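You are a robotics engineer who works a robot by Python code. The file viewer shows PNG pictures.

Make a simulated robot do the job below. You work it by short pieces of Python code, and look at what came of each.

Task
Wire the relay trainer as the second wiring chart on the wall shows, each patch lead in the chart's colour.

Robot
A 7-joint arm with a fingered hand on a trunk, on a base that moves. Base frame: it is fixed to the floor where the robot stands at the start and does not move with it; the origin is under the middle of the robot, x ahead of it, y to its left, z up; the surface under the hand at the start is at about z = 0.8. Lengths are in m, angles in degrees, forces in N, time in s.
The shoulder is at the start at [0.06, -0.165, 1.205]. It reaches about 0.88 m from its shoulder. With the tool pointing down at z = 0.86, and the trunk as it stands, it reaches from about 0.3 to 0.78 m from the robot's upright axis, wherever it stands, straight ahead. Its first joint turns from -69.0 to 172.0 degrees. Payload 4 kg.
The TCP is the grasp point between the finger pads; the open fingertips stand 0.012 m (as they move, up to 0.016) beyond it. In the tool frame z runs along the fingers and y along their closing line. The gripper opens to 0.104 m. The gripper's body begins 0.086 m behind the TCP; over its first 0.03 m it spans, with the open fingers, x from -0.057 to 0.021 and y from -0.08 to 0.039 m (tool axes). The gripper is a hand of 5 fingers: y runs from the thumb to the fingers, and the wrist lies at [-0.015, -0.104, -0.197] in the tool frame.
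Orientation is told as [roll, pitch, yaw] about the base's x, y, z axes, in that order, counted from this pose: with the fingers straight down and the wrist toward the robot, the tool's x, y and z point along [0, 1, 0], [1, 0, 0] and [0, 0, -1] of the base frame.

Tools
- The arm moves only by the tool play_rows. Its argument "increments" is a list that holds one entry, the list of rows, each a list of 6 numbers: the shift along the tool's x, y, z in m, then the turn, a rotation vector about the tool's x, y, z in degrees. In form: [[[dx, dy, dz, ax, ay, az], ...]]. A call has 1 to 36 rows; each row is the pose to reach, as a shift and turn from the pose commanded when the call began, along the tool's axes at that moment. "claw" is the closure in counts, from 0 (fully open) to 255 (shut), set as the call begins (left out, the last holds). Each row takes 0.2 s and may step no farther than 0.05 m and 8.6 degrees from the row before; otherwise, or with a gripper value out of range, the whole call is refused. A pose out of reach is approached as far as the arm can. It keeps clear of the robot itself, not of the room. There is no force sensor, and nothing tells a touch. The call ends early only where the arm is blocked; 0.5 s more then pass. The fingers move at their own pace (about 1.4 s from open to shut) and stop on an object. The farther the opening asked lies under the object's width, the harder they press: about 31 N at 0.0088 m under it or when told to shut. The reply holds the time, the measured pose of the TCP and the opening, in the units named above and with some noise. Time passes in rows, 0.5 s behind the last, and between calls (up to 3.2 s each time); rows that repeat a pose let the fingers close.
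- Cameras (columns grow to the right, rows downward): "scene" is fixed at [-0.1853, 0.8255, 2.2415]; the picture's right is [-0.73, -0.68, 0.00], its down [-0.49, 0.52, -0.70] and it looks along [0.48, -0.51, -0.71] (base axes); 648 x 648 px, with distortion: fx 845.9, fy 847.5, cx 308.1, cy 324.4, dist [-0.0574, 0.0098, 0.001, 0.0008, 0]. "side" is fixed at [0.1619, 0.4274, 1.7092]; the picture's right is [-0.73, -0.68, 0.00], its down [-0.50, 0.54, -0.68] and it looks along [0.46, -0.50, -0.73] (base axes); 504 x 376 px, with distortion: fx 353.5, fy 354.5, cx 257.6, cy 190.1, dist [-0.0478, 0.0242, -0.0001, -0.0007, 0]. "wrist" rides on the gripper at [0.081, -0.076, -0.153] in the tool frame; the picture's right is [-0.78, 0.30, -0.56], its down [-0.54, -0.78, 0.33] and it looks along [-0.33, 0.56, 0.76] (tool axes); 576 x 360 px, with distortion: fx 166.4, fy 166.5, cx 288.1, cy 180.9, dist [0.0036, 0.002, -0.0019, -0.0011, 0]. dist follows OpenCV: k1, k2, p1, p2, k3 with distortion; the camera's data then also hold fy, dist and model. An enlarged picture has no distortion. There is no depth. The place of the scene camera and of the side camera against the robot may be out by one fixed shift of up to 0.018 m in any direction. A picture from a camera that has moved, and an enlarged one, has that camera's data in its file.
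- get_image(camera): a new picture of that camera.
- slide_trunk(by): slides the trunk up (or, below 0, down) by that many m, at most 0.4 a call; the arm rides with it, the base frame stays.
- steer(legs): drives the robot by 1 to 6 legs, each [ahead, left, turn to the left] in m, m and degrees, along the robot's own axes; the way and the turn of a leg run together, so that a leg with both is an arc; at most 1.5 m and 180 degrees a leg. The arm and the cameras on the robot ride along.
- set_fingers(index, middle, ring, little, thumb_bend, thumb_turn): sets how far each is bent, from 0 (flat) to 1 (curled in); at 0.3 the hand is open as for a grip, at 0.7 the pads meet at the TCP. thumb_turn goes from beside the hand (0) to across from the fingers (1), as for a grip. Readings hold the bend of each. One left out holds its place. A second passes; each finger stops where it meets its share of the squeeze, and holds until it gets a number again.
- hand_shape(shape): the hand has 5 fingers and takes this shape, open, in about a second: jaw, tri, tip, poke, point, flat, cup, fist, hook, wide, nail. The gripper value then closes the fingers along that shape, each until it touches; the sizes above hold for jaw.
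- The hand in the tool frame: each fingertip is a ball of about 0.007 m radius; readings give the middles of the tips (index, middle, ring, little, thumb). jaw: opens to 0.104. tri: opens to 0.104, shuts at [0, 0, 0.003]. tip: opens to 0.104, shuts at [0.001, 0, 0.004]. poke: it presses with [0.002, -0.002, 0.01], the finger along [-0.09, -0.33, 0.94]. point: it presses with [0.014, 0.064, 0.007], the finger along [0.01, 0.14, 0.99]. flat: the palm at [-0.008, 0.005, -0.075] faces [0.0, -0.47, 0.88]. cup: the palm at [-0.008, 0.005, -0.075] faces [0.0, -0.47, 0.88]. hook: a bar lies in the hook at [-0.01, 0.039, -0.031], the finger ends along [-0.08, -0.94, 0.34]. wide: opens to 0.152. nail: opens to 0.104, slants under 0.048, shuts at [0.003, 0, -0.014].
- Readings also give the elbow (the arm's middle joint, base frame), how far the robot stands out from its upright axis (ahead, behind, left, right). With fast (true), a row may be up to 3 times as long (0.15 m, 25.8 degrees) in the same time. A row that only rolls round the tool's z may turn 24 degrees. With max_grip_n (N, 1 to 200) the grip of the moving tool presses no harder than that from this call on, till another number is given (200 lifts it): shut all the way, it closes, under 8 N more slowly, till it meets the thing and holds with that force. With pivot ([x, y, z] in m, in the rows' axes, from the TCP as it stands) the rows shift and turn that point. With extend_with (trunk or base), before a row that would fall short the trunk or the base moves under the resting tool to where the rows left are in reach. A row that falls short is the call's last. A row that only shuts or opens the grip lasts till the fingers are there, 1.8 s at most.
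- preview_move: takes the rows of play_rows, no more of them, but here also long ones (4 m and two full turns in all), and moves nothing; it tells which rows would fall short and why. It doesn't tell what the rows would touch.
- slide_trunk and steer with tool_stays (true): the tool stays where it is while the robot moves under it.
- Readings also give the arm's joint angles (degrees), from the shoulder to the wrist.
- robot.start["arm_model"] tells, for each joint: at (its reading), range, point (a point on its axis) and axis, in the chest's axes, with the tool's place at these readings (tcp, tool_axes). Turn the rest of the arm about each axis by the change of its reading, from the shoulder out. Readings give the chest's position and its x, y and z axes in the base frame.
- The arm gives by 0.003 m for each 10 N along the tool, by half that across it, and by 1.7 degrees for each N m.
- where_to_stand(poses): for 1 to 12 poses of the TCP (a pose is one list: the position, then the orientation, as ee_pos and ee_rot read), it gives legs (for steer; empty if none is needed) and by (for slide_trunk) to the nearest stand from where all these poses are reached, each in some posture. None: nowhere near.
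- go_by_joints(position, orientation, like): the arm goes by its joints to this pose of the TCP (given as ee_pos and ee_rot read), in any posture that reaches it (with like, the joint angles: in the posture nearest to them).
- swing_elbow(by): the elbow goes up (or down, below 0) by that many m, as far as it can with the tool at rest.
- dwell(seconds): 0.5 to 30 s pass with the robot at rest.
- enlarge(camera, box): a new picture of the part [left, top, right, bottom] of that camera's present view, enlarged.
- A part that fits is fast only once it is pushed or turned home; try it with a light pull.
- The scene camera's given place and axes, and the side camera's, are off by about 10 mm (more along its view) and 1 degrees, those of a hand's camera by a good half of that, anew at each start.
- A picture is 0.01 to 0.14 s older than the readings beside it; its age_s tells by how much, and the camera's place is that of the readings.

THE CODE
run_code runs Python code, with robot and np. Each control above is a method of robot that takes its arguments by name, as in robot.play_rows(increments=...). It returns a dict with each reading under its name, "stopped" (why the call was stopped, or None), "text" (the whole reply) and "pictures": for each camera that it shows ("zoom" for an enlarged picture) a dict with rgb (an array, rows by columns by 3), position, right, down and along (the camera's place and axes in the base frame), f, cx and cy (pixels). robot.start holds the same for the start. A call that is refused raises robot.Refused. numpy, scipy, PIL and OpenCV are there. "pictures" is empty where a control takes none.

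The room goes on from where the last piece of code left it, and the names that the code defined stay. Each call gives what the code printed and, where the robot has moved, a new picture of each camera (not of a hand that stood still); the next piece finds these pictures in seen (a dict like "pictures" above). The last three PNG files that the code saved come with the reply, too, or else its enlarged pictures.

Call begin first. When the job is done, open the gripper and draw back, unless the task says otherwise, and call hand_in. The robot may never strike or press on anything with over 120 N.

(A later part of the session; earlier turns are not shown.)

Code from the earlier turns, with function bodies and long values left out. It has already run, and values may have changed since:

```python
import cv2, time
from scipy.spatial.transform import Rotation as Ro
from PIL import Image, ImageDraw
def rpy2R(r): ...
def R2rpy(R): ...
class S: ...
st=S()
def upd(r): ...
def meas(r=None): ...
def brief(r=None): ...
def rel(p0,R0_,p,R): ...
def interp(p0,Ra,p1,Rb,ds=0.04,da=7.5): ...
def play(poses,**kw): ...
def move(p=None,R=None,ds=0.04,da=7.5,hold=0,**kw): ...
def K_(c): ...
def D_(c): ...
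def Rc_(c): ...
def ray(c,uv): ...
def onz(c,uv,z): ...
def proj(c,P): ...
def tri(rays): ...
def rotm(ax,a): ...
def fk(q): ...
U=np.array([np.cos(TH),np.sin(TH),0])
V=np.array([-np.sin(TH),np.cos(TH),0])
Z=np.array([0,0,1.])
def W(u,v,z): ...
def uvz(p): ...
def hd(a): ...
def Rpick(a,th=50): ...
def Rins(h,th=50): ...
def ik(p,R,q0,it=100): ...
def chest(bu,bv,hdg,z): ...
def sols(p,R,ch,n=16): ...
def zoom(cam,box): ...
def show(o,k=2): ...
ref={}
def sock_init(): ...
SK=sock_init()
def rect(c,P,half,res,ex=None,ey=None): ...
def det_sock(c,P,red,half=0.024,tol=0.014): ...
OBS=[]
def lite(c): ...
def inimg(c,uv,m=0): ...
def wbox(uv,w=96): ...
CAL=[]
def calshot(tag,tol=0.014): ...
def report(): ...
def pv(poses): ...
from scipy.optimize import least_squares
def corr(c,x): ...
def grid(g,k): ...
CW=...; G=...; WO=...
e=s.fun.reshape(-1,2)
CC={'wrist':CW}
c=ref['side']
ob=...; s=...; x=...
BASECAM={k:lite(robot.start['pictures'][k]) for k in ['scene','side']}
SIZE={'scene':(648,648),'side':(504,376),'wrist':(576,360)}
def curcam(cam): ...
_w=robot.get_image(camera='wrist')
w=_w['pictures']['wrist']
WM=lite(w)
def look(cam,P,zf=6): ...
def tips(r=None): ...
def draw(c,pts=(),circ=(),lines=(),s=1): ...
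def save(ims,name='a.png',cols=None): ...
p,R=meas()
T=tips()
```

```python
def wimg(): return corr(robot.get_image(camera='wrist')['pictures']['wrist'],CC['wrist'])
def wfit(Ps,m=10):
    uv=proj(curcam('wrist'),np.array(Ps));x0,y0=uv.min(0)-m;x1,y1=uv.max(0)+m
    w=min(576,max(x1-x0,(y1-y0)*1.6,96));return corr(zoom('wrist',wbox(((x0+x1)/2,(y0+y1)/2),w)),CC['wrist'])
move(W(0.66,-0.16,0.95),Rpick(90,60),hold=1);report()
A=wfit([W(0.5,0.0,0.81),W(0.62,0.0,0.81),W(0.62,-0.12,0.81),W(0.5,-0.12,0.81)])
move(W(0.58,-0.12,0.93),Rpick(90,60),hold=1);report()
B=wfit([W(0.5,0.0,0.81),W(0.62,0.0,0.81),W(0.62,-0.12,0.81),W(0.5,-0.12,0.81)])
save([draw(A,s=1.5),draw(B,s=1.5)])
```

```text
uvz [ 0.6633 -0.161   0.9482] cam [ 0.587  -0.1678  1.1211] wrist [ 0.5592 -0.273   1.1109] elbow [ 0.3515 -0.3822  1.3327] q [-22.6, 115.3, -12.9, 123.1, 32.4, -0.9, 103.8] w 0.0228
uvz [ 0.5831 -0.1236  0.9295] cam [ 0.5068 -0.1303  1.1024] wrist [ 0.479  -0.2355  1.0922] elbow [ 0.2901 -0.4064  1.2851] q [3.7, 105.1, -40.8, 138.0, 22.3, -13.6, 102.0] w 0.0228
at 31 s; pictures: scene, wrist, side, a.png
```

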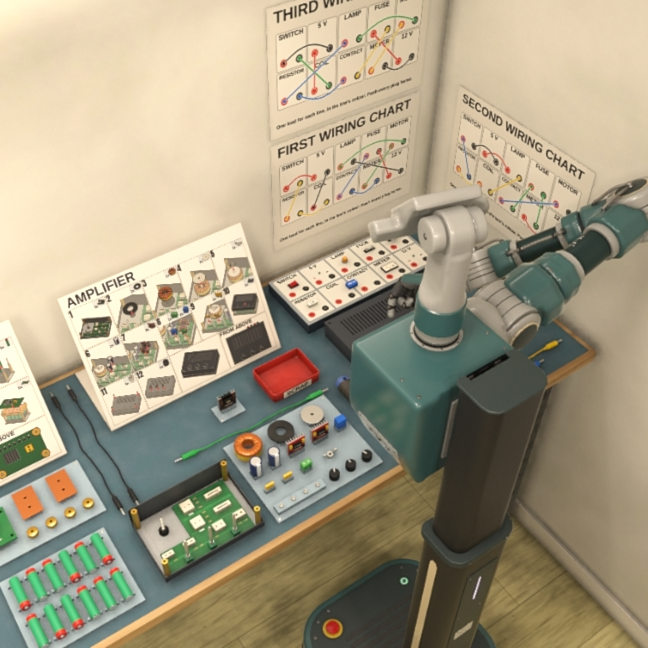

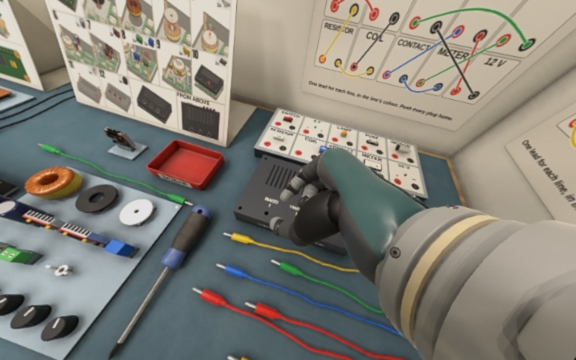

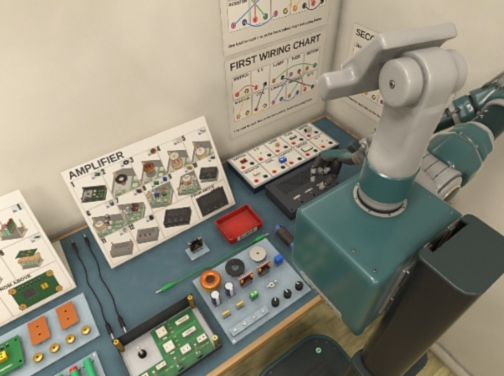

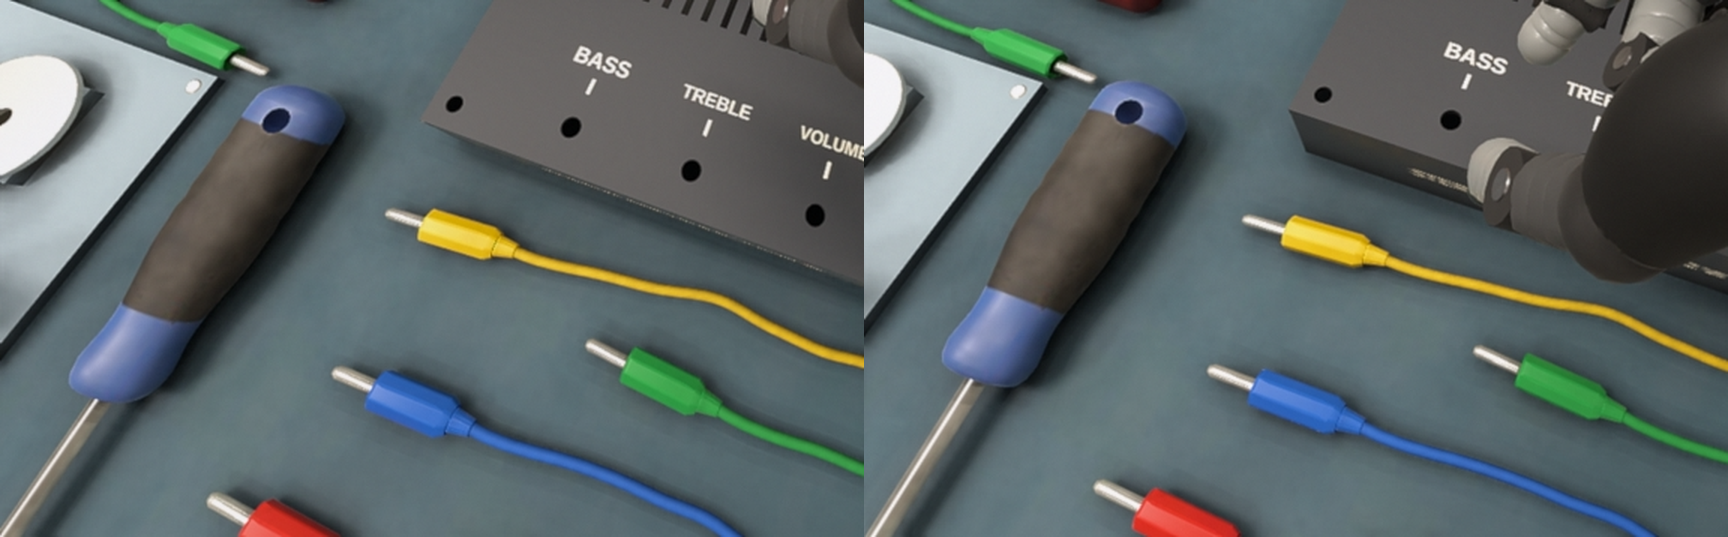

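```python
f=lambda p,o=0:((p[0]-o+0.5)/1.5-0.5,(p[1]+0.5)/1.5-0.5)
for n,a,b in [('ypin',(386,213),(1243,218)),('bpin',(333,372),(1208,369)),('gpin',(586,344),(1474,350)),('rpin',(208,498),(1094,485)),('hole',(454,104),(1323,94)),('bass',(571,127),(1451,120)),('ampcorner',(422,122),(1290,110)),('g2pin',(269,72),(1097,80))]:
    P,e=tri([ray(A,f(a)),ray(B,f(b,864))]);print(n,uvz(P),np.round(e,4))
sc4=corr(ref['scene'],CC['scene'])
def top(c,u,v,z,half=0.04,res=0.0002,step=0.01):
    im,Gd=rect(c,W(u,v,z),half,res);im=Image.fromarray(im);d=ImageDraw.Draw(im,'RGBA')
    hx,hy=(half,half) if np.isscalar(half) else half
    for k in range(int(np.ceil((v-hx)/step)),int(np.floor((v+hx)/step))+1):
        x=(im.width-1)/2-(k*step-v)/res;d.line([x,0,x,im.height],fill=(255,255,255,60));d.text((x+2,1),'%d'%round(k*step*1000),fill=(255,0,255))
    for k in range(int(np.ceil((u-hy)/step)),int(np.floor((u+hy)/step))+1):
        y=(im.height-1)/2-(k*step-u)/res;d.line([0,y,im.width,y],fill=(255,255,255,60));d.text((1,y+1),'%d'%round(k*step*1000),fill=(255,0,255))
    return im
save([top(A,0.54,-0.07,0.808,(0.08,0.05)),top(B,0.54,-0.07,0.808,(0.08,0.05))])
```

```text
ypin [ 0.5606 -0.0321  0.8166] [0.0001 0.0001]
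bpin [ 0.5143 -0.0454  0.817 ] [0. 0.]
gpin [ 0.5454 -0.124   0.8149] [0. 0.]
rpin [ 0.4773 -0.0303  0.8175] [0.0001 0.0001]
hole [ 0.6007 -0.0477  0.8493] [0.0002 0.0002]
bass [ 0.6068 -0.0924  0.8478] [0.0002 0.0002]
ampcorner [ 0.5917 -0.04    0.8488] [0. 0.]
g2pin [0.5909 0.0463 0.8146] [0.0005 0.0005]
at 31 s; pictures: a.png
```

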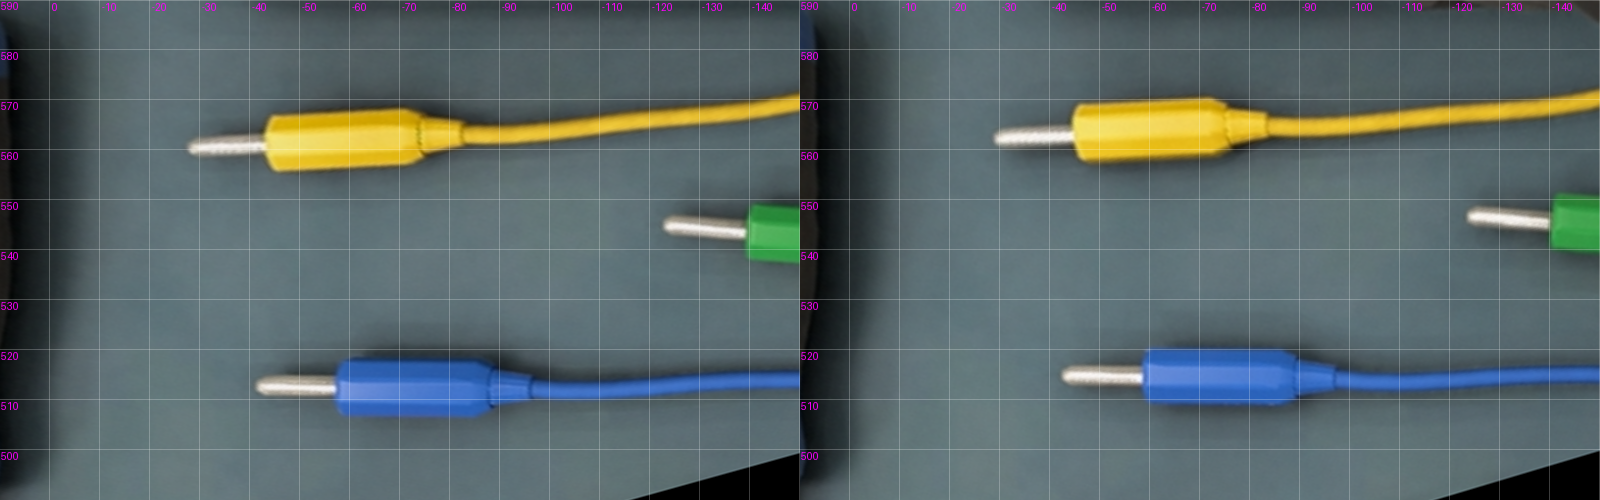

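```python
s1=look('scene',W(0.61,0.01,0.82));s2=look('side',W(0.61,0.01,0.82))
save([draw(s1,s=1.4),draw(s2,s=1.6)])
```

```text
at 31 s; pictures: a.png
```

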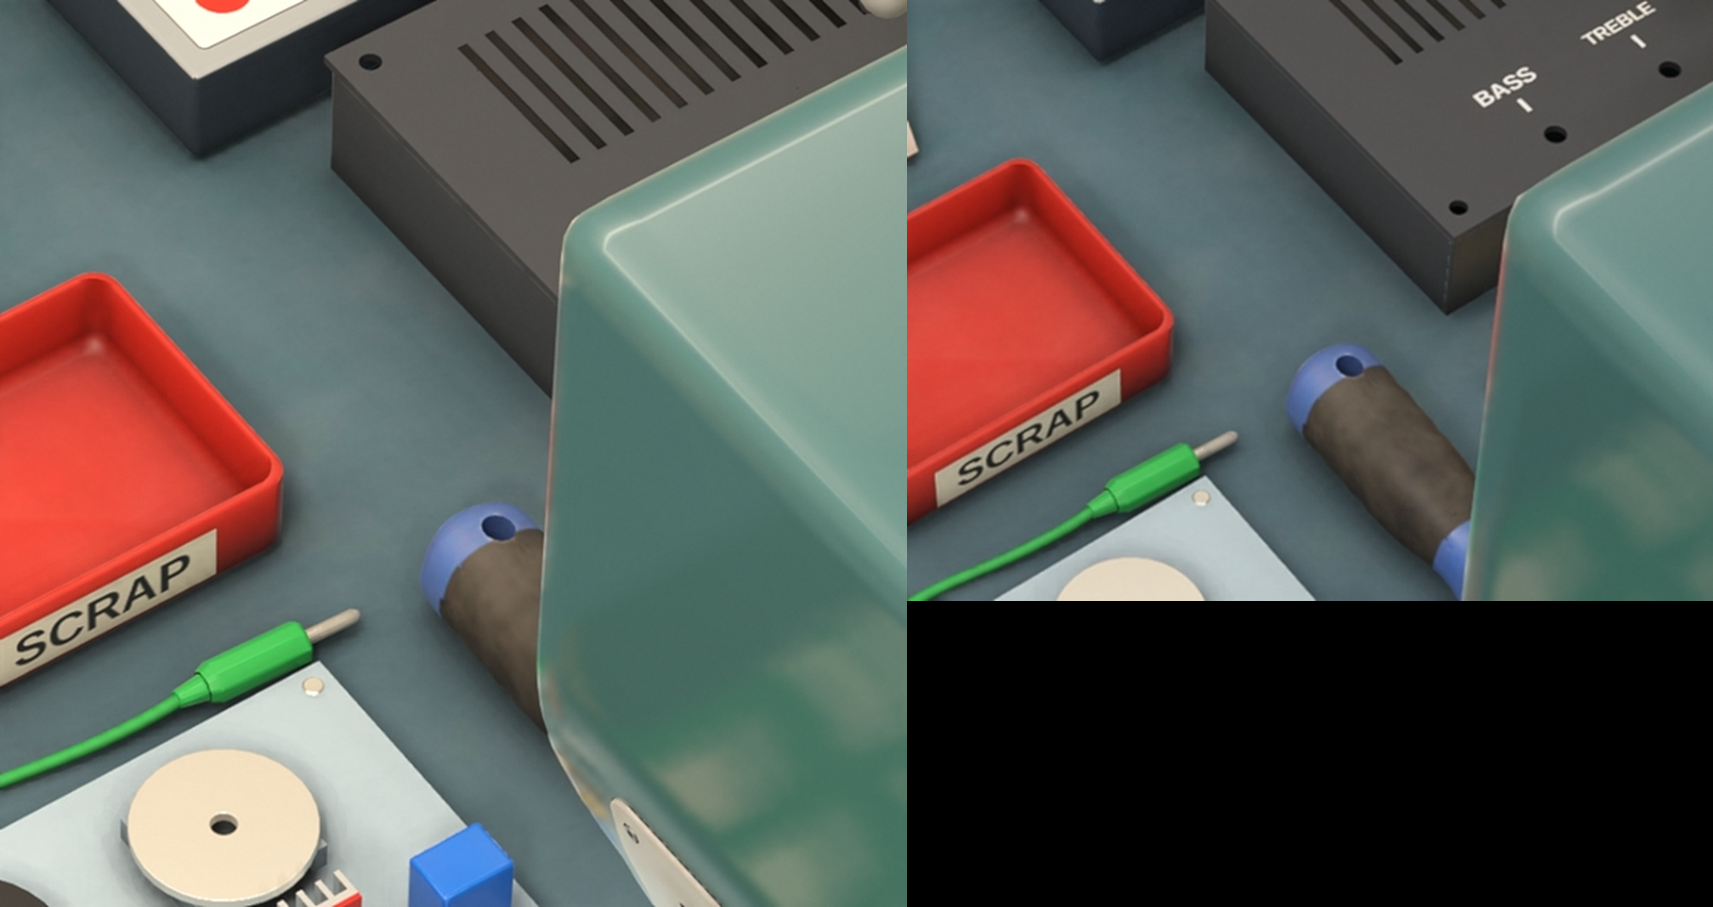

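```python
g1=lambda p:((p[0]+.5)/1.4-.5,(p[1]+.5)/1.4-.5);g2=lambda p:((p[0]-907+.5)/1.6-.5,(p[1]+.5)/1.6-.5)
for n,rs in [('g2pin',[ray(A,f((266,71))),ray(B,f((1094,79),864)),ray(s1,g1((355,615))),ray(s2,g2((1233,437)))]),
 ('hole',[ray(A,f((454,104))),ray(B,f((1323,94),864)),ray(s2,g2((1458,207)))]),
 ('bass',[ray(A,f((571,127))),ray(B,f((1451,120),864)),ray(s2,g2((1555,134)))]),
 ('ampbot',[ray(B,f((1306,151),864)),ray(s2,g2((1447,314)))])]:
    P,e=tri(rs);print(n,uvz(P),np.round(e,4))
P=onz(s1,g1((197,78)),0.833);o,d=ray(s1,g1((200,158)));t=((P-o)[:2]@d[:2])/(d[:2]@d[:2]);print('board corner',uvz(P),uvz(o+t*d))
c=corr(ref['scene_r'],CC['scene']);print('board FR',uvz(onz(c,(594,334),0.833)),'BR',uvz(onz(c,(340,117),0.833)),'amp BR',uvz(onz(c,(340,490),0.843)),'table BR',uvz(onz(c,(500,38),0.803)))
```

```text
g2pin [0.5919 0.0549 0.8028] [0.0014 0.0024 0.0007 0.0012]
hole [ 0.6023 -0.0439  0.8391] [0.0012 0.0022 0.0013]
bass [ 0.6083 -0.0904  0.8387] [0.001  0.0021 0.0014]
ampbot [ 0.5945 -0.0357  0.7963] [0.0014 0.0014]
board corner [ 0.7501 -0.0049  0.833 ] [ 0.7496 -0.0057  0.8012]
board FR [ 0.7496 -0.3971  0.833 ] BR [ 0.9193 -0.3988  0.833 ] amp BR [ 0.7278 -0.244   0.843 ] table BR [ 0.9497 -0.5185  0.803 ]
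at 31 s; pictures: none, as the robot has not moved
```

```python
def grip(claw,n=3,**kw):
    return play([(st.p,st.R)]*n,claw=int(claw),**kw)
move(W(0.68,-0.08,0.93),Rpick(110,55))
move(W(0.70,-0.04,0.93),Rpick(135,46),hold=1);report()
ims=[]
for shp in ['tip','nail']:
    upd(robot.hand_shape(shape=shp))
    for cl in [200,228]:
        r=grip(cl);print(shp,cl,r['grip_width'],r['bend'],r['fingertips'])
    p,R=meas();T=tips()
    c=look('scene',p+R@np.array([0,0,-0.02]),9);ims.append(draw(c,circ=[(t,0.007) for t in T],pts=[p]))
    c=look('wrist',p+R@np.array([0,0,-0.005]),8);ims.append(draw(c,circ=[(t,0.007) for t in T[[0,4]]],pts=[p],s=1.5))
save(ims,cols=2)
```

```text
uvz [ 0.7004 -0.0382  0.9311] cam [ 0.6812 -0.1259  1.0975] wrist [ 0.7319 -0.2161  1.0623] elbow [ 0.5337 -0.28    1.31  ] q [-64.8, 142.0, 17.5, 90.9, 26.0, 47.8, 106.4] w 0.0228
tip 200 0.0222 [0.61, 0.93, 0.95, 0.96, 0.62, 1.0] [[0.0006, 0.0175, 0.0042], [-0.0095, -0.0039, -0.0471], [-0.0255, -0.0078, -0.0551], [-0.0361, -0.0083, -0.0621], [0.0003, -0.0189, 0.0036]]
tip 228 0.0097 [0.65, 0.93, 0.95, 0.96, 0.66, 1.0] [[0.0008, 0.0121, 0.0038], [-0.009, -0.0023, -0.0468], [-0.0255, -0.0078, -0.0551], [-0.0369, -0.0086, -0.0623], [-0.0002, -0.0141, 0.0037]]
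nail 200 0.0221 [0.72, 0.93, 0.95, 0.96, 0.5, 1.0] [[0.0011, 0.0178, -0.0138], [-0.0082, -0.0042, -0.0468], [-0.0255, -0.0078, -0.0551], [-0.0356, -0.0079, -0.061], [0.0031, -0.0184, -0.0143]]
nail 228 0.0109 [0.73, 0.93, 0.95, 0.96, 0.5, 1.0] [[0.0033, 0.0127, -0.0126], [-0.0082, -0.0042, -0.0468], [-0.0255, -0.0078, -0.0551], [-0.0367, -0.0076, -0.0611], [0.0021, -0.0132, -0.0148]]
at 44 s; pictures: scene, wrist, side, a.png
```

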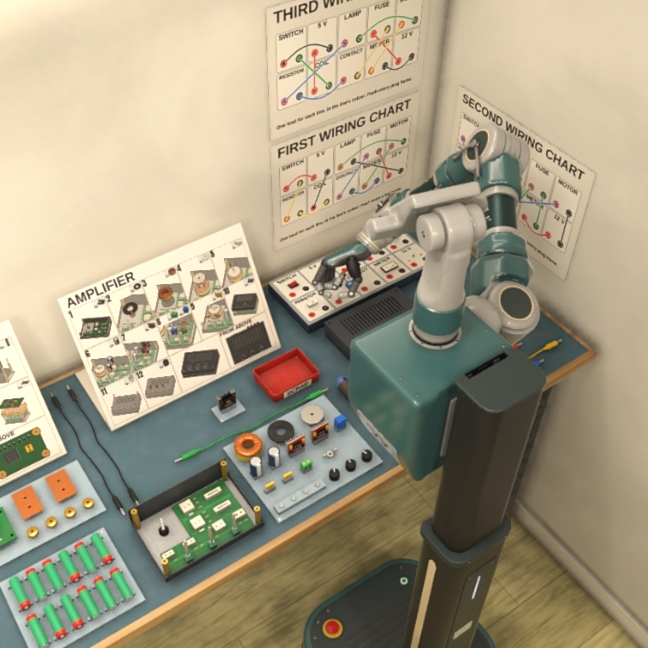

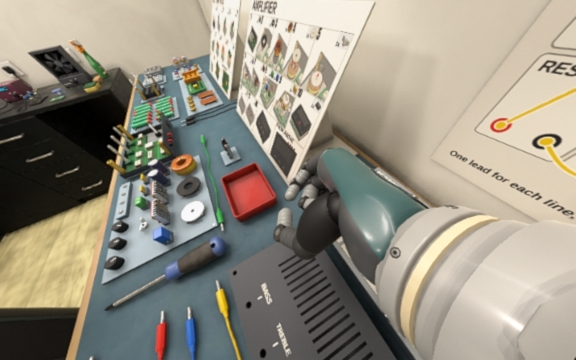

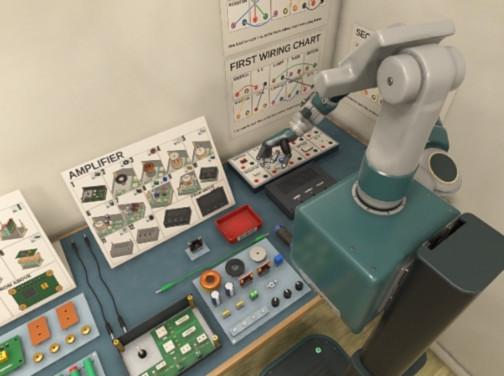

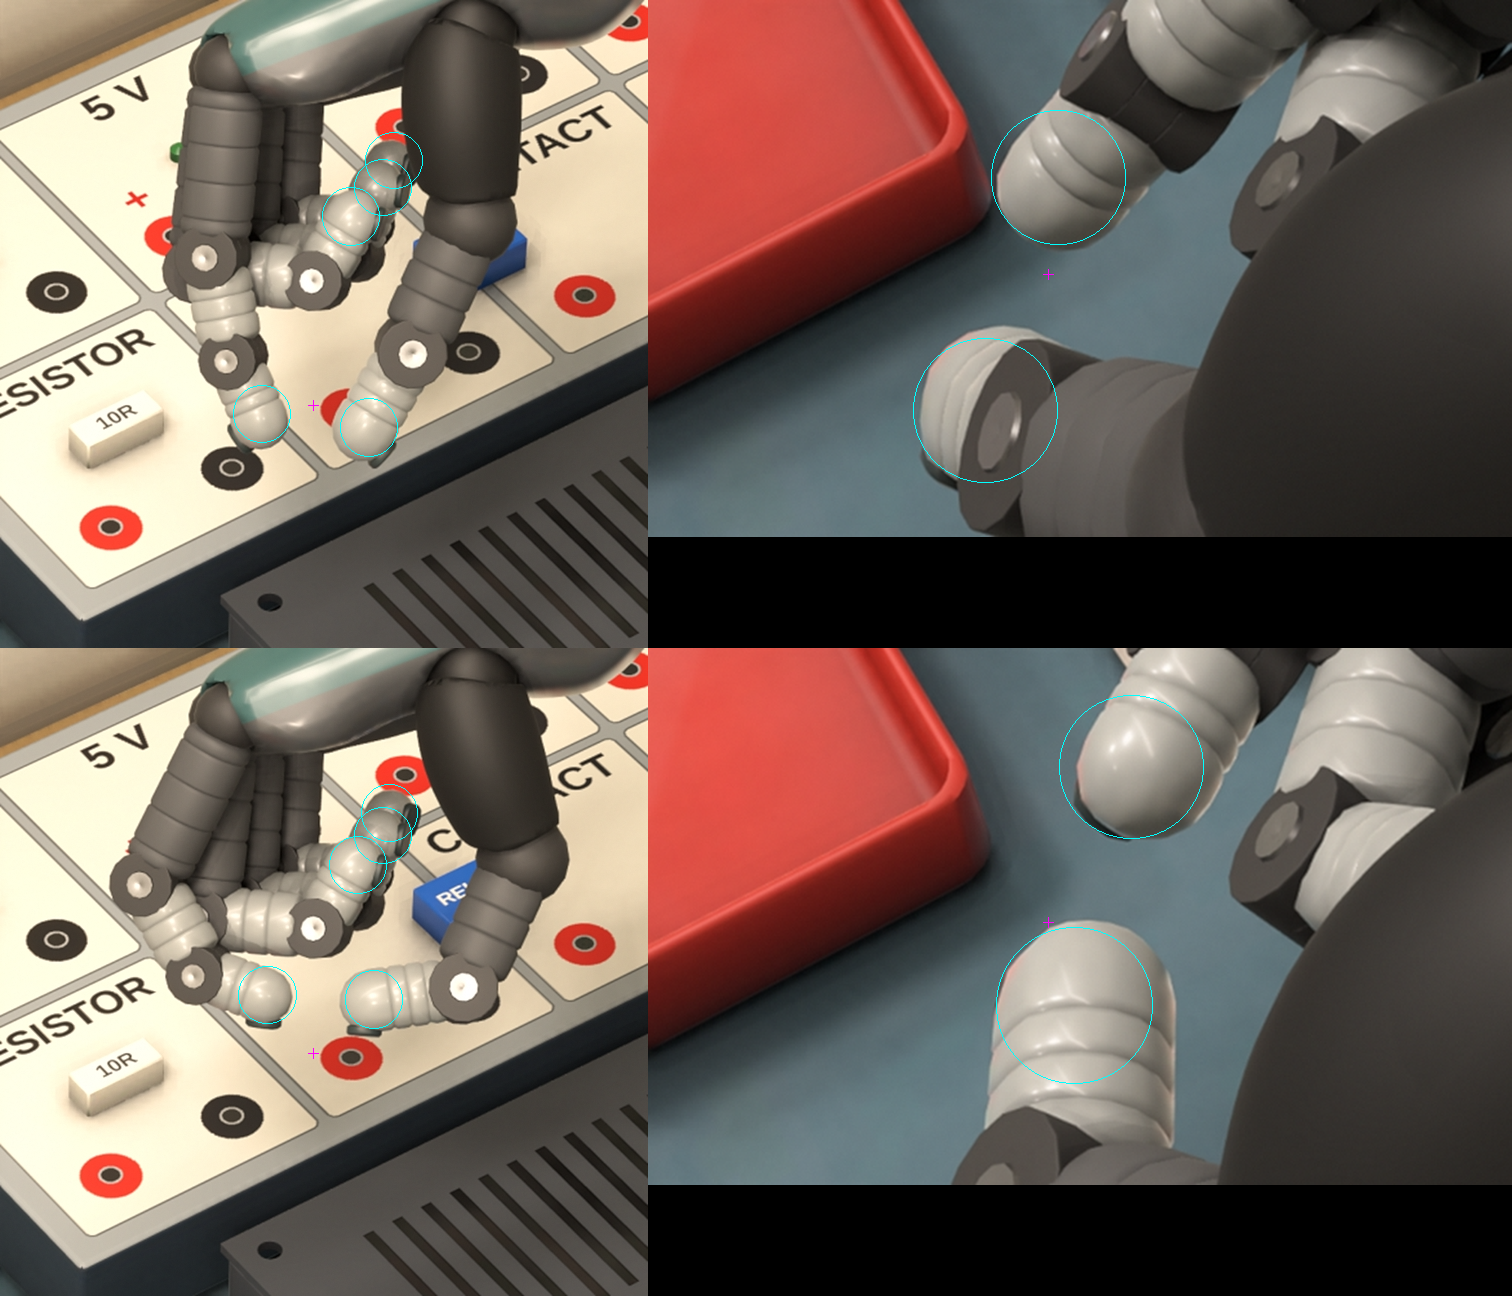

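```python
upd(robot.hand_shape(shape='tip'));grip(195)
ZT=0.801;ZA=0.839;GP=np.array([0.0003,-0.0005,0.004])   # grasp point in the tool frame
def cmask(im,col):
    f=im.astype(np.float32)+1;r,g,b=f[...,0],f[...,1],f[...,2];mx=f.max(2);mn=f.min(2)
    sg=lambda x:1/(1+np.exp(-np.clip(x,-30,30)))
    if col=='red': return sg((r/np.maximum(g,b)-1.7)*8)
    if col=='yellow': return sg((np.minimum(r,g*1.25)/b-1.6)*8)*sg((r/g-0.9)*20)*sg((1.7-r/g)*15)
    if col=='green': return sg((g/np.maximum(r,b)-1.25)*20)
    if col=='blue': return sg((b/np.maximum(r,g)-1.32)*20)
    if col=='black': return sg((52-mx)/4)
    if col=='pin': return sg((mn-135)/10)*sg((1.35-mx/mn)*20)
def find_plug(c,col,u,v,z,a0,arng=25,half=0.05,srch=0.025,wb=1.0):
    res=0.00025;im,Gd=rect(c,W(u,v,z),half,res);mb=cmask(im,col).astype(np.float32);mp=cmask(im,'pin').astype(np.float32)
    n=281;g=(np.arange(n)-n//2)*res;X,Y=np.meshgrid(g,g);best=(-1e9,)
    def score(a):
        ax,ay=-np.sin(np.radians(a)),-np.cos(np.radians(a));s=X*ax+Y*ay;t=np.abs(-X*ay+Y*ax)
        body=(np.abs(s)<0.015)&(t<0.0055);rel_=(s<=-0.015)&(s>-0.024)&(t<0.0032)
        sur=(s>-0.023)&(s<0.019)&(t<0.0085)&~body&~rel_
        pin=(s>0.0155)&(s<0.031)&(t<0.002);ps=(s>0.0165)&(s<0.034)&(t<0.004)&~pin
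        return wb*cv2.filter2D(mb,-1,(body*1.-sur).astype(np.float32),borderType=0)+1.5*cv2.filter2D(mp,-1,(pin*1.-ps).astype(np.float32),borderType=0)
    ok=np.linalg.norm(Gd-W(u,v,z),axis=2)<srch
    for angs in [np.arange(a0-arng,a0+arng+.1,3.),None]:
        if angs is None: angs=best[1]+np.arange(-2,2.1,0.5)
        for a in angs:
            sc_=np.where(ok,score(a),-1e9);i=np.unravel_index(sc_.argmax(),sc_.shape)
            if sc_[i]>best[0]: best=(sc_[i],a,Gd[i])
    return best[2],best[1],best[0]/(0.03*0.011/res**2)
def plugdraw(c,P,a,s=1,tp=True):
    d=hd(a) if np.isscalar(a) else a;n=np.cross(d,P-c['position']);n/=np.linalg.norm(n)
    L=[(P+d*.015+n*.0055,P-d*.015+n*.0055),(P+d*.015-n*.0055,P-d*.015-n*.0055),(P+d*.015+n*.0055,P+d*.015-n*.0055),(P-d*.015+n*.0055,P-d*.015-n*.0055)]
    return draw(c,pts=[P+d*.031],lines=L,circ=[(t,0.007) for t in tips()[[0,4]]] if tp else [],s=s)
def goG(P,R=None,**kw):   # move the grasp point
    R=st.R if R is None else R
    return move(P-R@GP,R,**kw)
def curG(): p,R=meas();return p+R@GP
print(pv(interp(st.p,st.R,W(0.477,-0.065,0.86),Rpick(90,54))))
goG(W(0.58,-0.08,0.92),Rpick(90,54));r=goG(W(0.477,-0.065,0.86),hold=1);report()
c=look('wrist',W(0.477,-0.065,0.81),5);P,a,q=find_plug(c,'red',0.477,-0.06,ZT+0.0055,90);print(uvz(P),a,q)
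save([plugdraw(c,P,a,1.5)])
```

```text
every row is in reach
fingertips at the last pose, as now bent (base frame): [[0.47, -0.165, 0.857], [0.441, -0.197, 0.893], [0.435, -0.213, 0.89], [0.431, -0.226, 0.889], [0.433, -0.158, 0.858]]
uvz [ 0.4786 -0.0678  0.8674] cam [ 0.4026 -0.0922  1.0388] wrist [ 0.375  -0.1958  1.0182] elbow [ 0.284  -0.4151  1.2289] q [11.2, 96.1, -76.1, 143.6, -42.1, -24.8, 145.3] w 0.0242
[ 0.4734 -0.0561  0.8065] 83.5 0.4069243
at 51 s; pictures: scene, wrist, side, a.png
```

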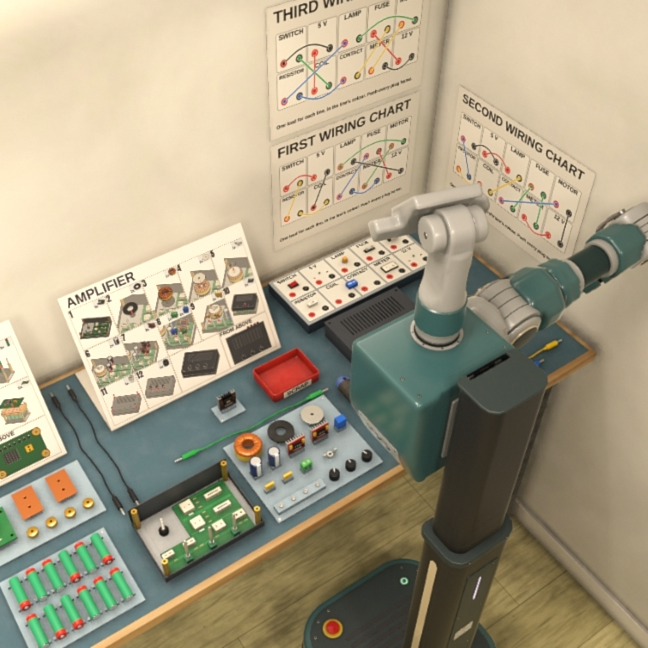

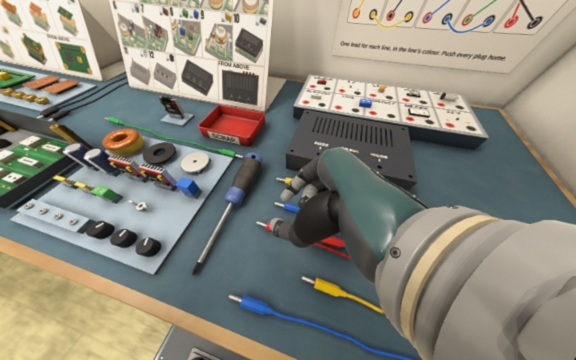

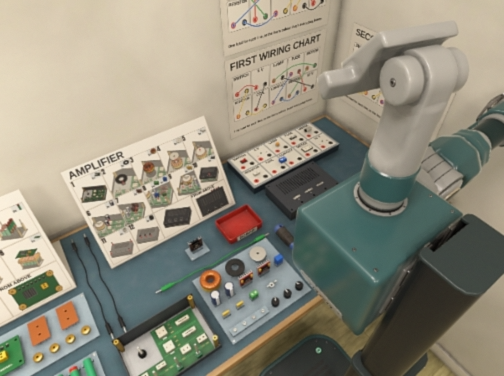

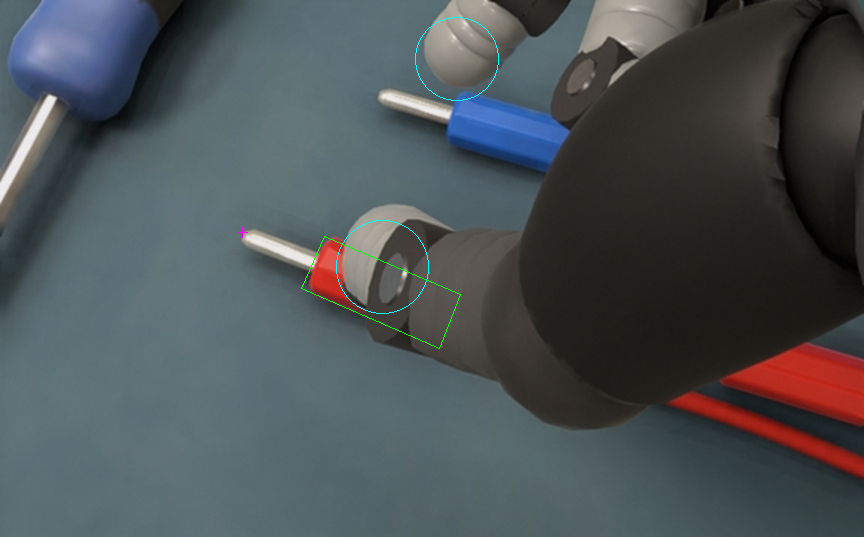

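```python
def trunk(by):
    r=upd(robot.slide_trunk(by=by,tool_stays=True));st.p,st.R=meas(r)
    if r['stopped']:print(r['stopped'])
    return r
trunk(0.07);report();print(st.last['chest position'])
r=goG(P-0.04*hd(a)+0.03*Z,Rpick(a,54),hold=1);report();print('err',uvz(meas()[0]-st.p))
c=look('wrist',P,5);P,a,q=find_plug(c,'red',*uvz(P),a);print(uvz(P),a,q)
save([plugdraw(c,P,a,1.5)])
```

```text
uvz [ 0.4795 -0.0674  0.8663] cam [ 0.4033 -0.092   1.0376] wrist [ 0.3757 -0.1957  1.0167] elbow [ 0.2911 -0.4139  1.234 ] q [10.5, 85.7, -80.3, 133.0, -50.3, -25.7, 148.8] w 0.0242
[0.2346, 0.0357, 1.2773]
uvz [ 0.4661 -0.1003  0.8412] cam [ 0.3878 -0.1168  1.0125] wrist [ 0.3482 -0.2164  0.9911] elbow [ 0.2885 -0.4127  1.2373] q [5.4, 86.0, -81.9, 128.5, -64.4, -32.0, 164.9] w 0.0242
err [-0.0029 -0.0018  0.0016]
[ 0.472  -0.0568  0.8065] 85.5 1.0115699
at 54 s; pictures: scene, wrist, side, a.png
```

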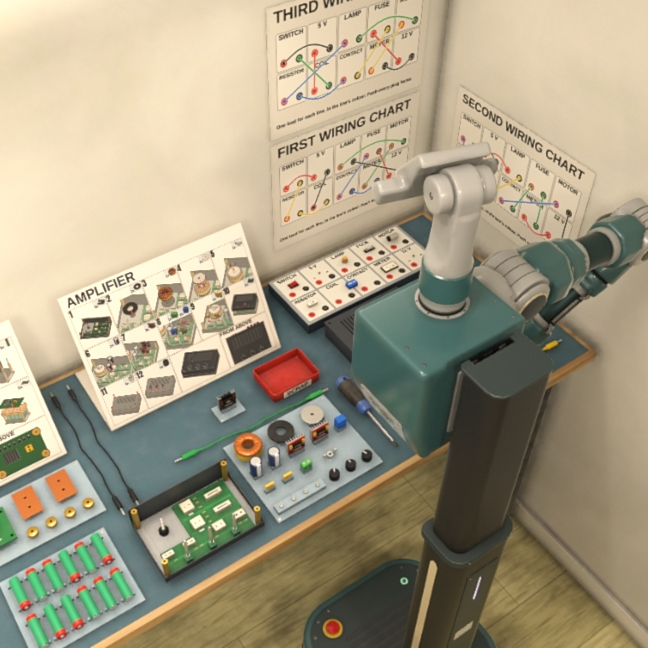

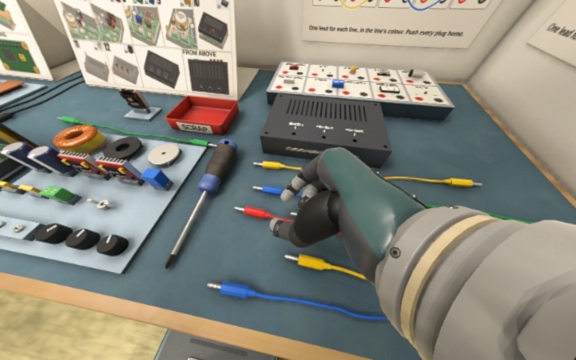

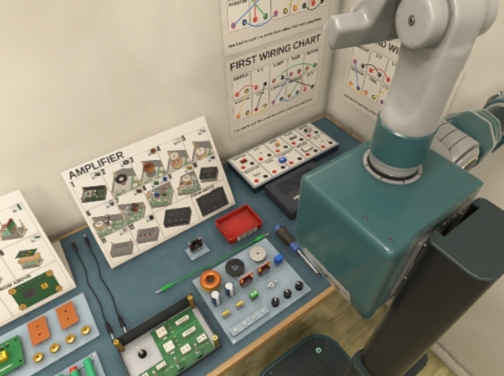

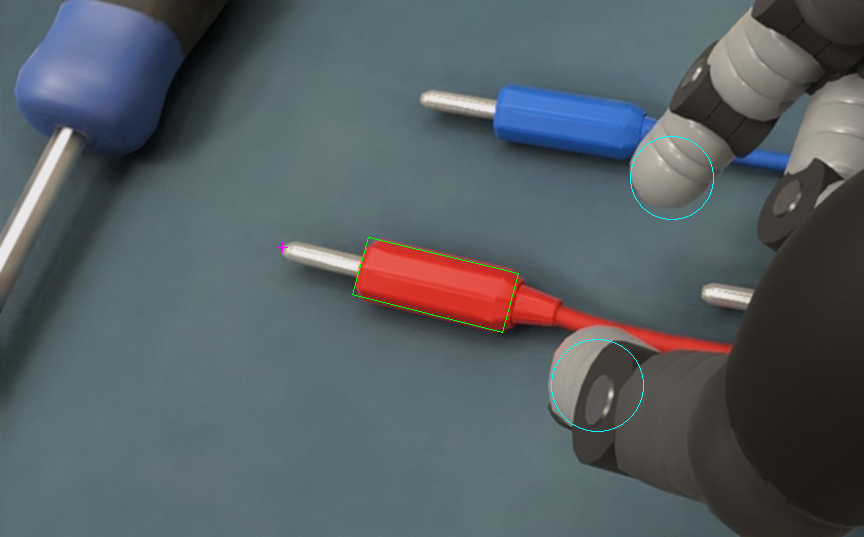

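```python
def sync(): st.p,st.R=meas()
def fine(P,R=None,n=2,tol=0.0004,**kw):
    R=st.R.copy() if R is None else R
    for i in range(n):
        sync();r=goG(P,R,hold=1,**kw)
        if r['stopped'] or np.linalg.norm(curG()-P)<tol:break
    return r
Rp=Rpick(a,54);Pg=P-0.003*hd(a)
goG(Pg+0.025*Z,Rp);fine(Pg+0.010*Z,Rp);report();print(uvz(curG()-Pg))
c1=look('wrist',P,7);im1=plugdraw(c1,P,a,1.5)
for dz in [0.005,0.003,0.002,0.001,0.0]:
    r=goG(Pg+dz*Z,hold=1);print(dz,uvz(curG()-Pg),r['fingertips'][0],r['fingertips'][4],r['ee_rot'])
c=look('wrist',P,7)
save([im1,plugdraw(c,P,a,1.5)])
```

```text
uvz [ 0.4717 -0.0622  0.8187] cam [ 0.3935 -0.0801  0.9899] wrist [ 0.3573 -0.1811  0.9691] elbow [ 0.2943 -0.4029  1.1878] q [5.9, 78.0, -81.4, 126.8, -55.7, -32.7, 152.5] w 0.0242
[-0.0003  0.0002  0.0091]
0.005 [-0.0009  0.0025  0.0034] [0.0001, 0.0181, 0.0037] [0.0006, -0.0199, 0.0033] [35.9, -0.2, -16.6]
0.003 [-0.0008  0.0013  0.004 ] [0.0001, 0.0181, 0.0037] [0.0006, -0.0199, 0.0033] [35.9, -0.2, -16.6]
0.002 [-0.0009  0.0012  0.0036] [0.0001, 0.0181, 0.0037] [0.0006, -0.0199, 0.0033] [35.9, -0.1, -16.6]
0.001 [-0.0014  0.0012  0.0033] [-0.0003, 0.019, 0.004] [0.0007, -0.0195, 0.0029] [35.9, -0.1, -16.5]
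0.0 [-0.0015  0.0012  0.0035] [-0.0003, 0.019, 0.004] [0.0007, -0.0195, 0.0029] [36.0, 0.0, -16.4]
at 59 s; pictures: scene, wrist, side, a.png
```

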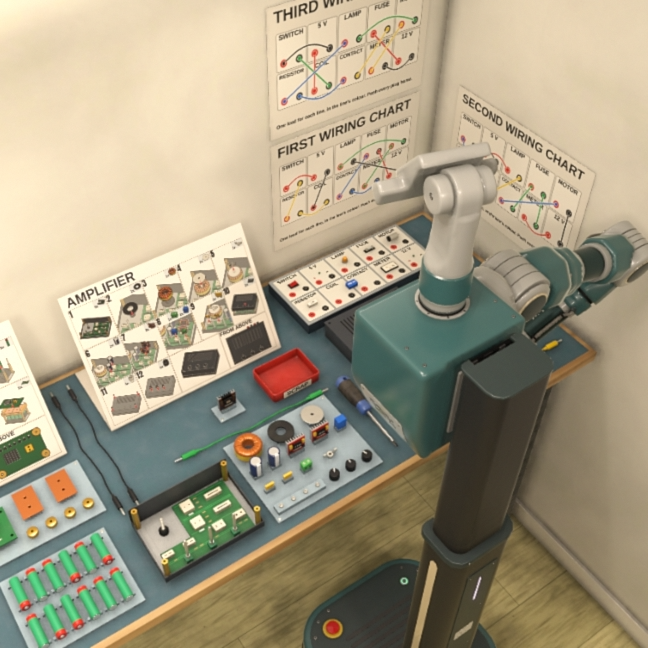

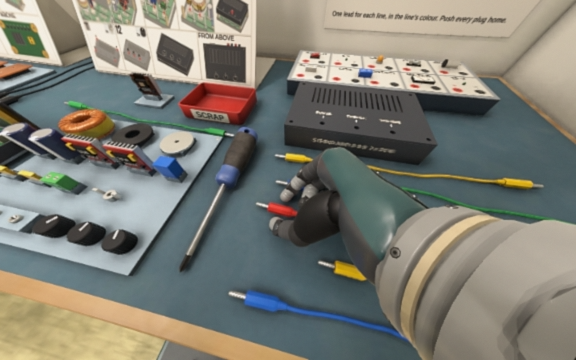

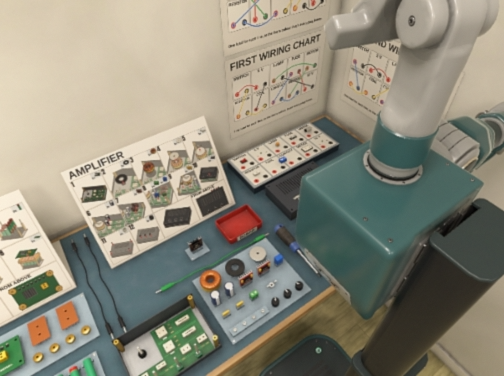

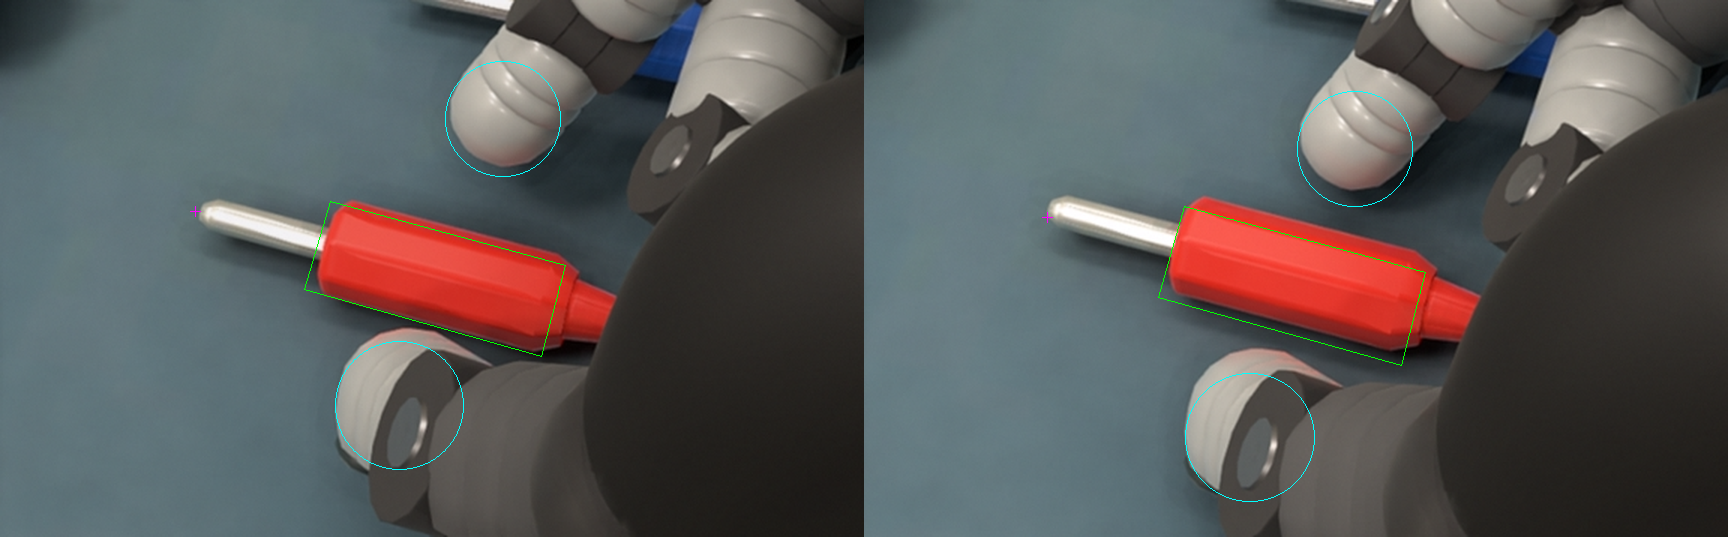

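```python
p,R=meas()
def camrel(c): 
    Rn=np.array([WM['right'],WM['down'],WM['along']]).T;u,s,v=np.linalg.svd(Rn);Rn=u@v
    return R.T@(c['position']-p)-WM['position'],Ro.from_matrix(Rn.T@R.T@Rc_(c)).as_rotvec(degrees=True)
ims=[]
for box in [[240,180,336,240],[240,180,336,240],[240.5,180.5,336.5,240.5],[247.3,184.7,329.6,236.1]]:
    c=zoom('wrist',box);print(camrel(c),c['f'],c['cx'],c['cy'],c['rgb'].shape,c['age_s'])
    ims.append(plugdraw(corr(c,CC['wrist']),P,a))
for i in range(3):
    r=upd(robot.dwell(seconds=0.5));print(r['ee_pos'],r['ee_rot'],r['fingertips'][0],r['fingertips'][4])
save(ims,cols=2)
```

```text
(array([ 0.0004,  0.0011, -0.0003]), array([0.1603, 0.1347, 0.1698])) 992.6 288.1 5.2 (358, 576, 3) 0.088
(array([ 0.0004,  0.0011, -0.0003]), array([0.1603, 0.1347, 0.1698])) 992.6 288.1 5.2 (358, 576, 3) 0.088
(array([ 0.0004,  0.0011, -0.0003]), array([0.1603, 0.1347, 0.1698])) 992.6 285.3 2.3 (358, 576, 3) 0.088
(array([ 0.0004,  0.0011, -0.0003]), array([0.1603, 0.1347, 0.1698])) 1157.8 285.1 -26.3 (358, 576, 3) 0.088
[0.4478, -0.1578, 0.8131] [36.0, 0.0, -16.4] [-0.0003, 0.019, 0.004] [0.0007, -0.0195, 0.0029]
[0.4479, -0.1577, 0.8131] [36.0, 0.0, -16.6] [-0.0003, 0.019, 0.004] [0.0007, -0.0195, 0.0029]
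[0.4479, -0.1587, 0.8126] [36.0, 0.2, -16.5] [-0.0003, 0.019, 0.004] [-0.0004, -0.0198, 0.0048]
at 60 s; pictures: scene, wrist, side, a.png
```

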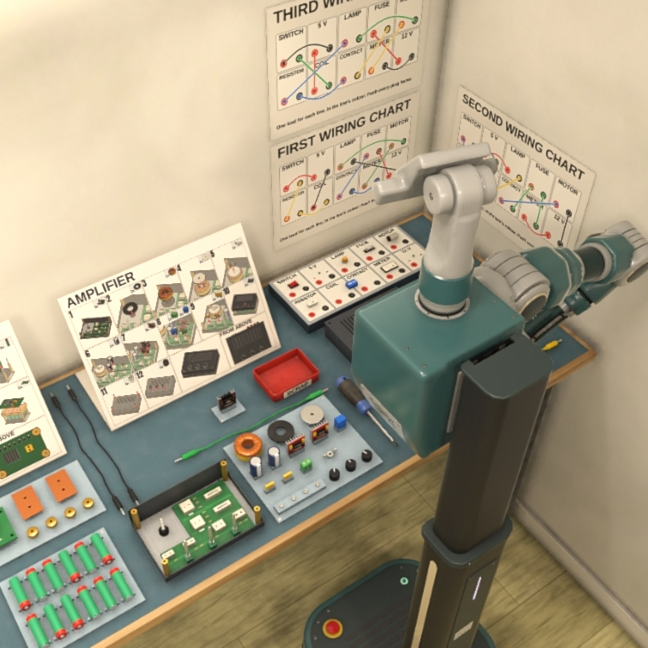

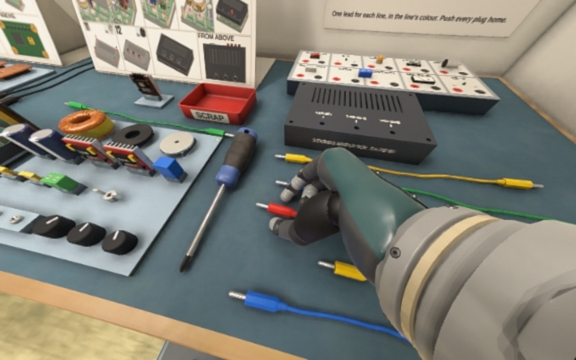

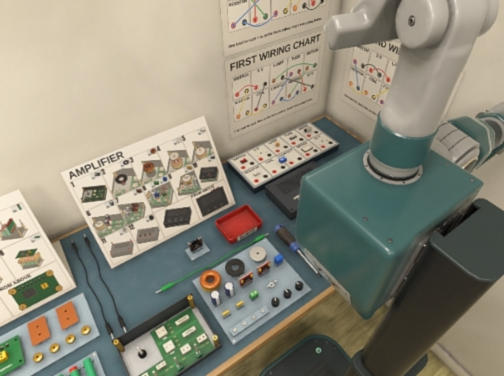

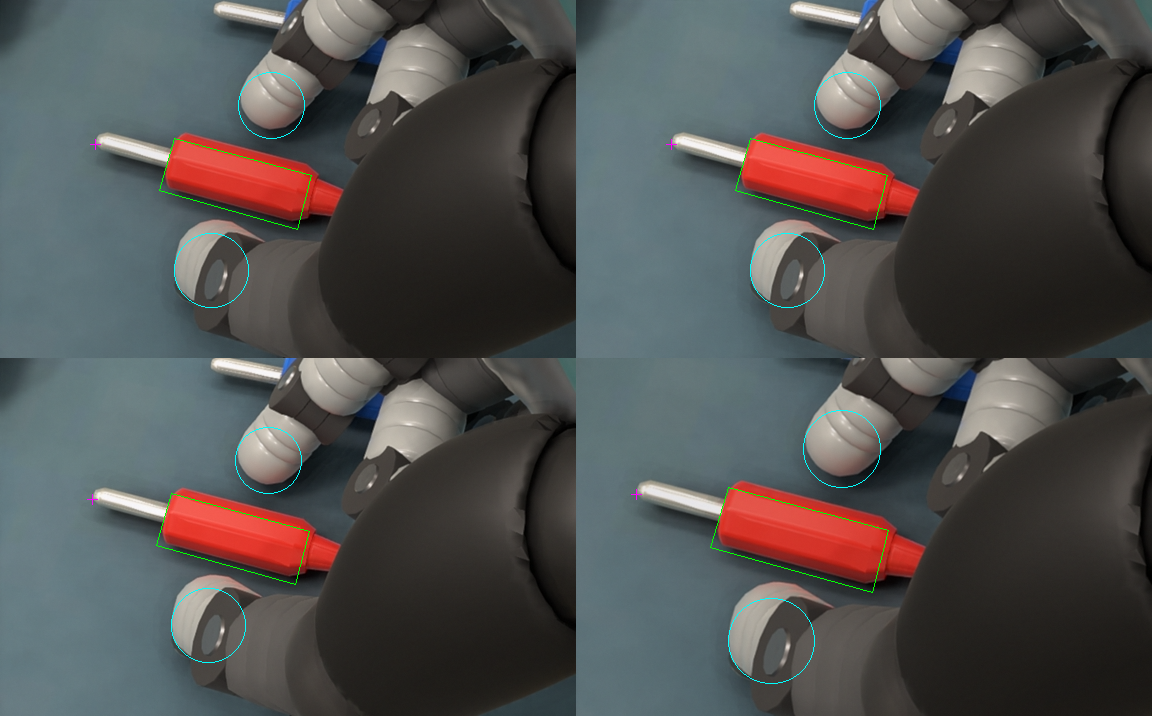

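```python
ps=[];Rs=[]
for c_,r_ in [(z,r) for _,z,r in CAL]+[(robot.start['pictures']['wrist'],robot.start)]:
    p_,R_=meas(r_);ps.append(R_.T@(c_['position']-p_));Rs.append(R_.T@Rc_(c_))
Rn=Ro.from_matrix(Rs).mean().as_matrix();print(np.mean(ps,0),np.std(ps,0),Rn.T)
WM['position']=np.mean(ps,0);WM['right'],WM['down'],WM['along']=Rn.T
def fixw(c):
    k=curcam('wrist');c=dict(c)
    for n in ['position','right','down','along']:c[n]=k[n]
    c['pose']=meas();return c
def look(cam,P,zf=6):
    uv=proj(curcam(cam),P)[0];w,h=SIZE[cam];bw,bh=w/zf,h/zf
    x=np.clip(uv[0]-bw/2,0,w-bw);y=np.clip(uv[1]-bh/2,0,h-bh)
    z=zoom(cam,[x,y,x+bw,y+bh])
    return fixw(z) if cam=='wrist' else corr(z,CC[cam])
def wimg(): return fixw(robot.get_image(camera='wrist')['pictures']['wrist'])
def wfit(Ps,m=10):
    uv=proj(curcam('wrist'),np.array(Ps));x0,y0=uv.min(0)-m;x1,y1=uv.max(0)+m
    w=min(576,max(x1-x0,(y1-y0)*1.6,96));return fixw(zoom('wrist',wbox(((x0+x1)/2,(y0+y1)/2),w)))
move(st.p+0.0025*Z,hold=1)
r=grip(255,5);print(r['grip_width'],r['fingertips'],uvz(curG()-Pg))
c=look('wrist',curG(),6);im1=plugdraw(c,P,a,1.5)
r=move(st.p+0.03*Z,ds=0.008,hold=1);print(r['grip_width'],r['fingertips'],uvz(curG()-Pg))
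c=look('wrist',curG(),6);im2=plugdraw(c,curG()+0.003*hd(a),a,1.5)
save([im1,im2])
```

```text
[ 0.0806 -0.0763 -0.1534] [0.0011 0.001  0.0004] [[-0.7763  0.2965 -0.5563]
 [-0.5347 -0.777   0.3321]
 [-0.3338  0.5553  0.7617]]
0.0011 [[0.0007, 0.0068, 0.0035], [-0.0092, -0.0044, -0.0567], [-0.0238, -0.0064, -0.0647], [-0.0356, -0.0072, -0.0682], [0.0013, -0.0089, 0.0026]] [-0.0009  0.0005  0.0033]
0.0001 [[0.0018, 0.0036, 0.0031], [-0.0089, -0.0015, -0.0587], [-0.025, -0.0045, -0.0664], [-0.0371, -0.0063, -0.0706], [0.0026, -0.0026, 0.0008]] [-0.0006  0.0017  0.0316]
at 64 s; pictures: scene, wrist, side, a.png
```

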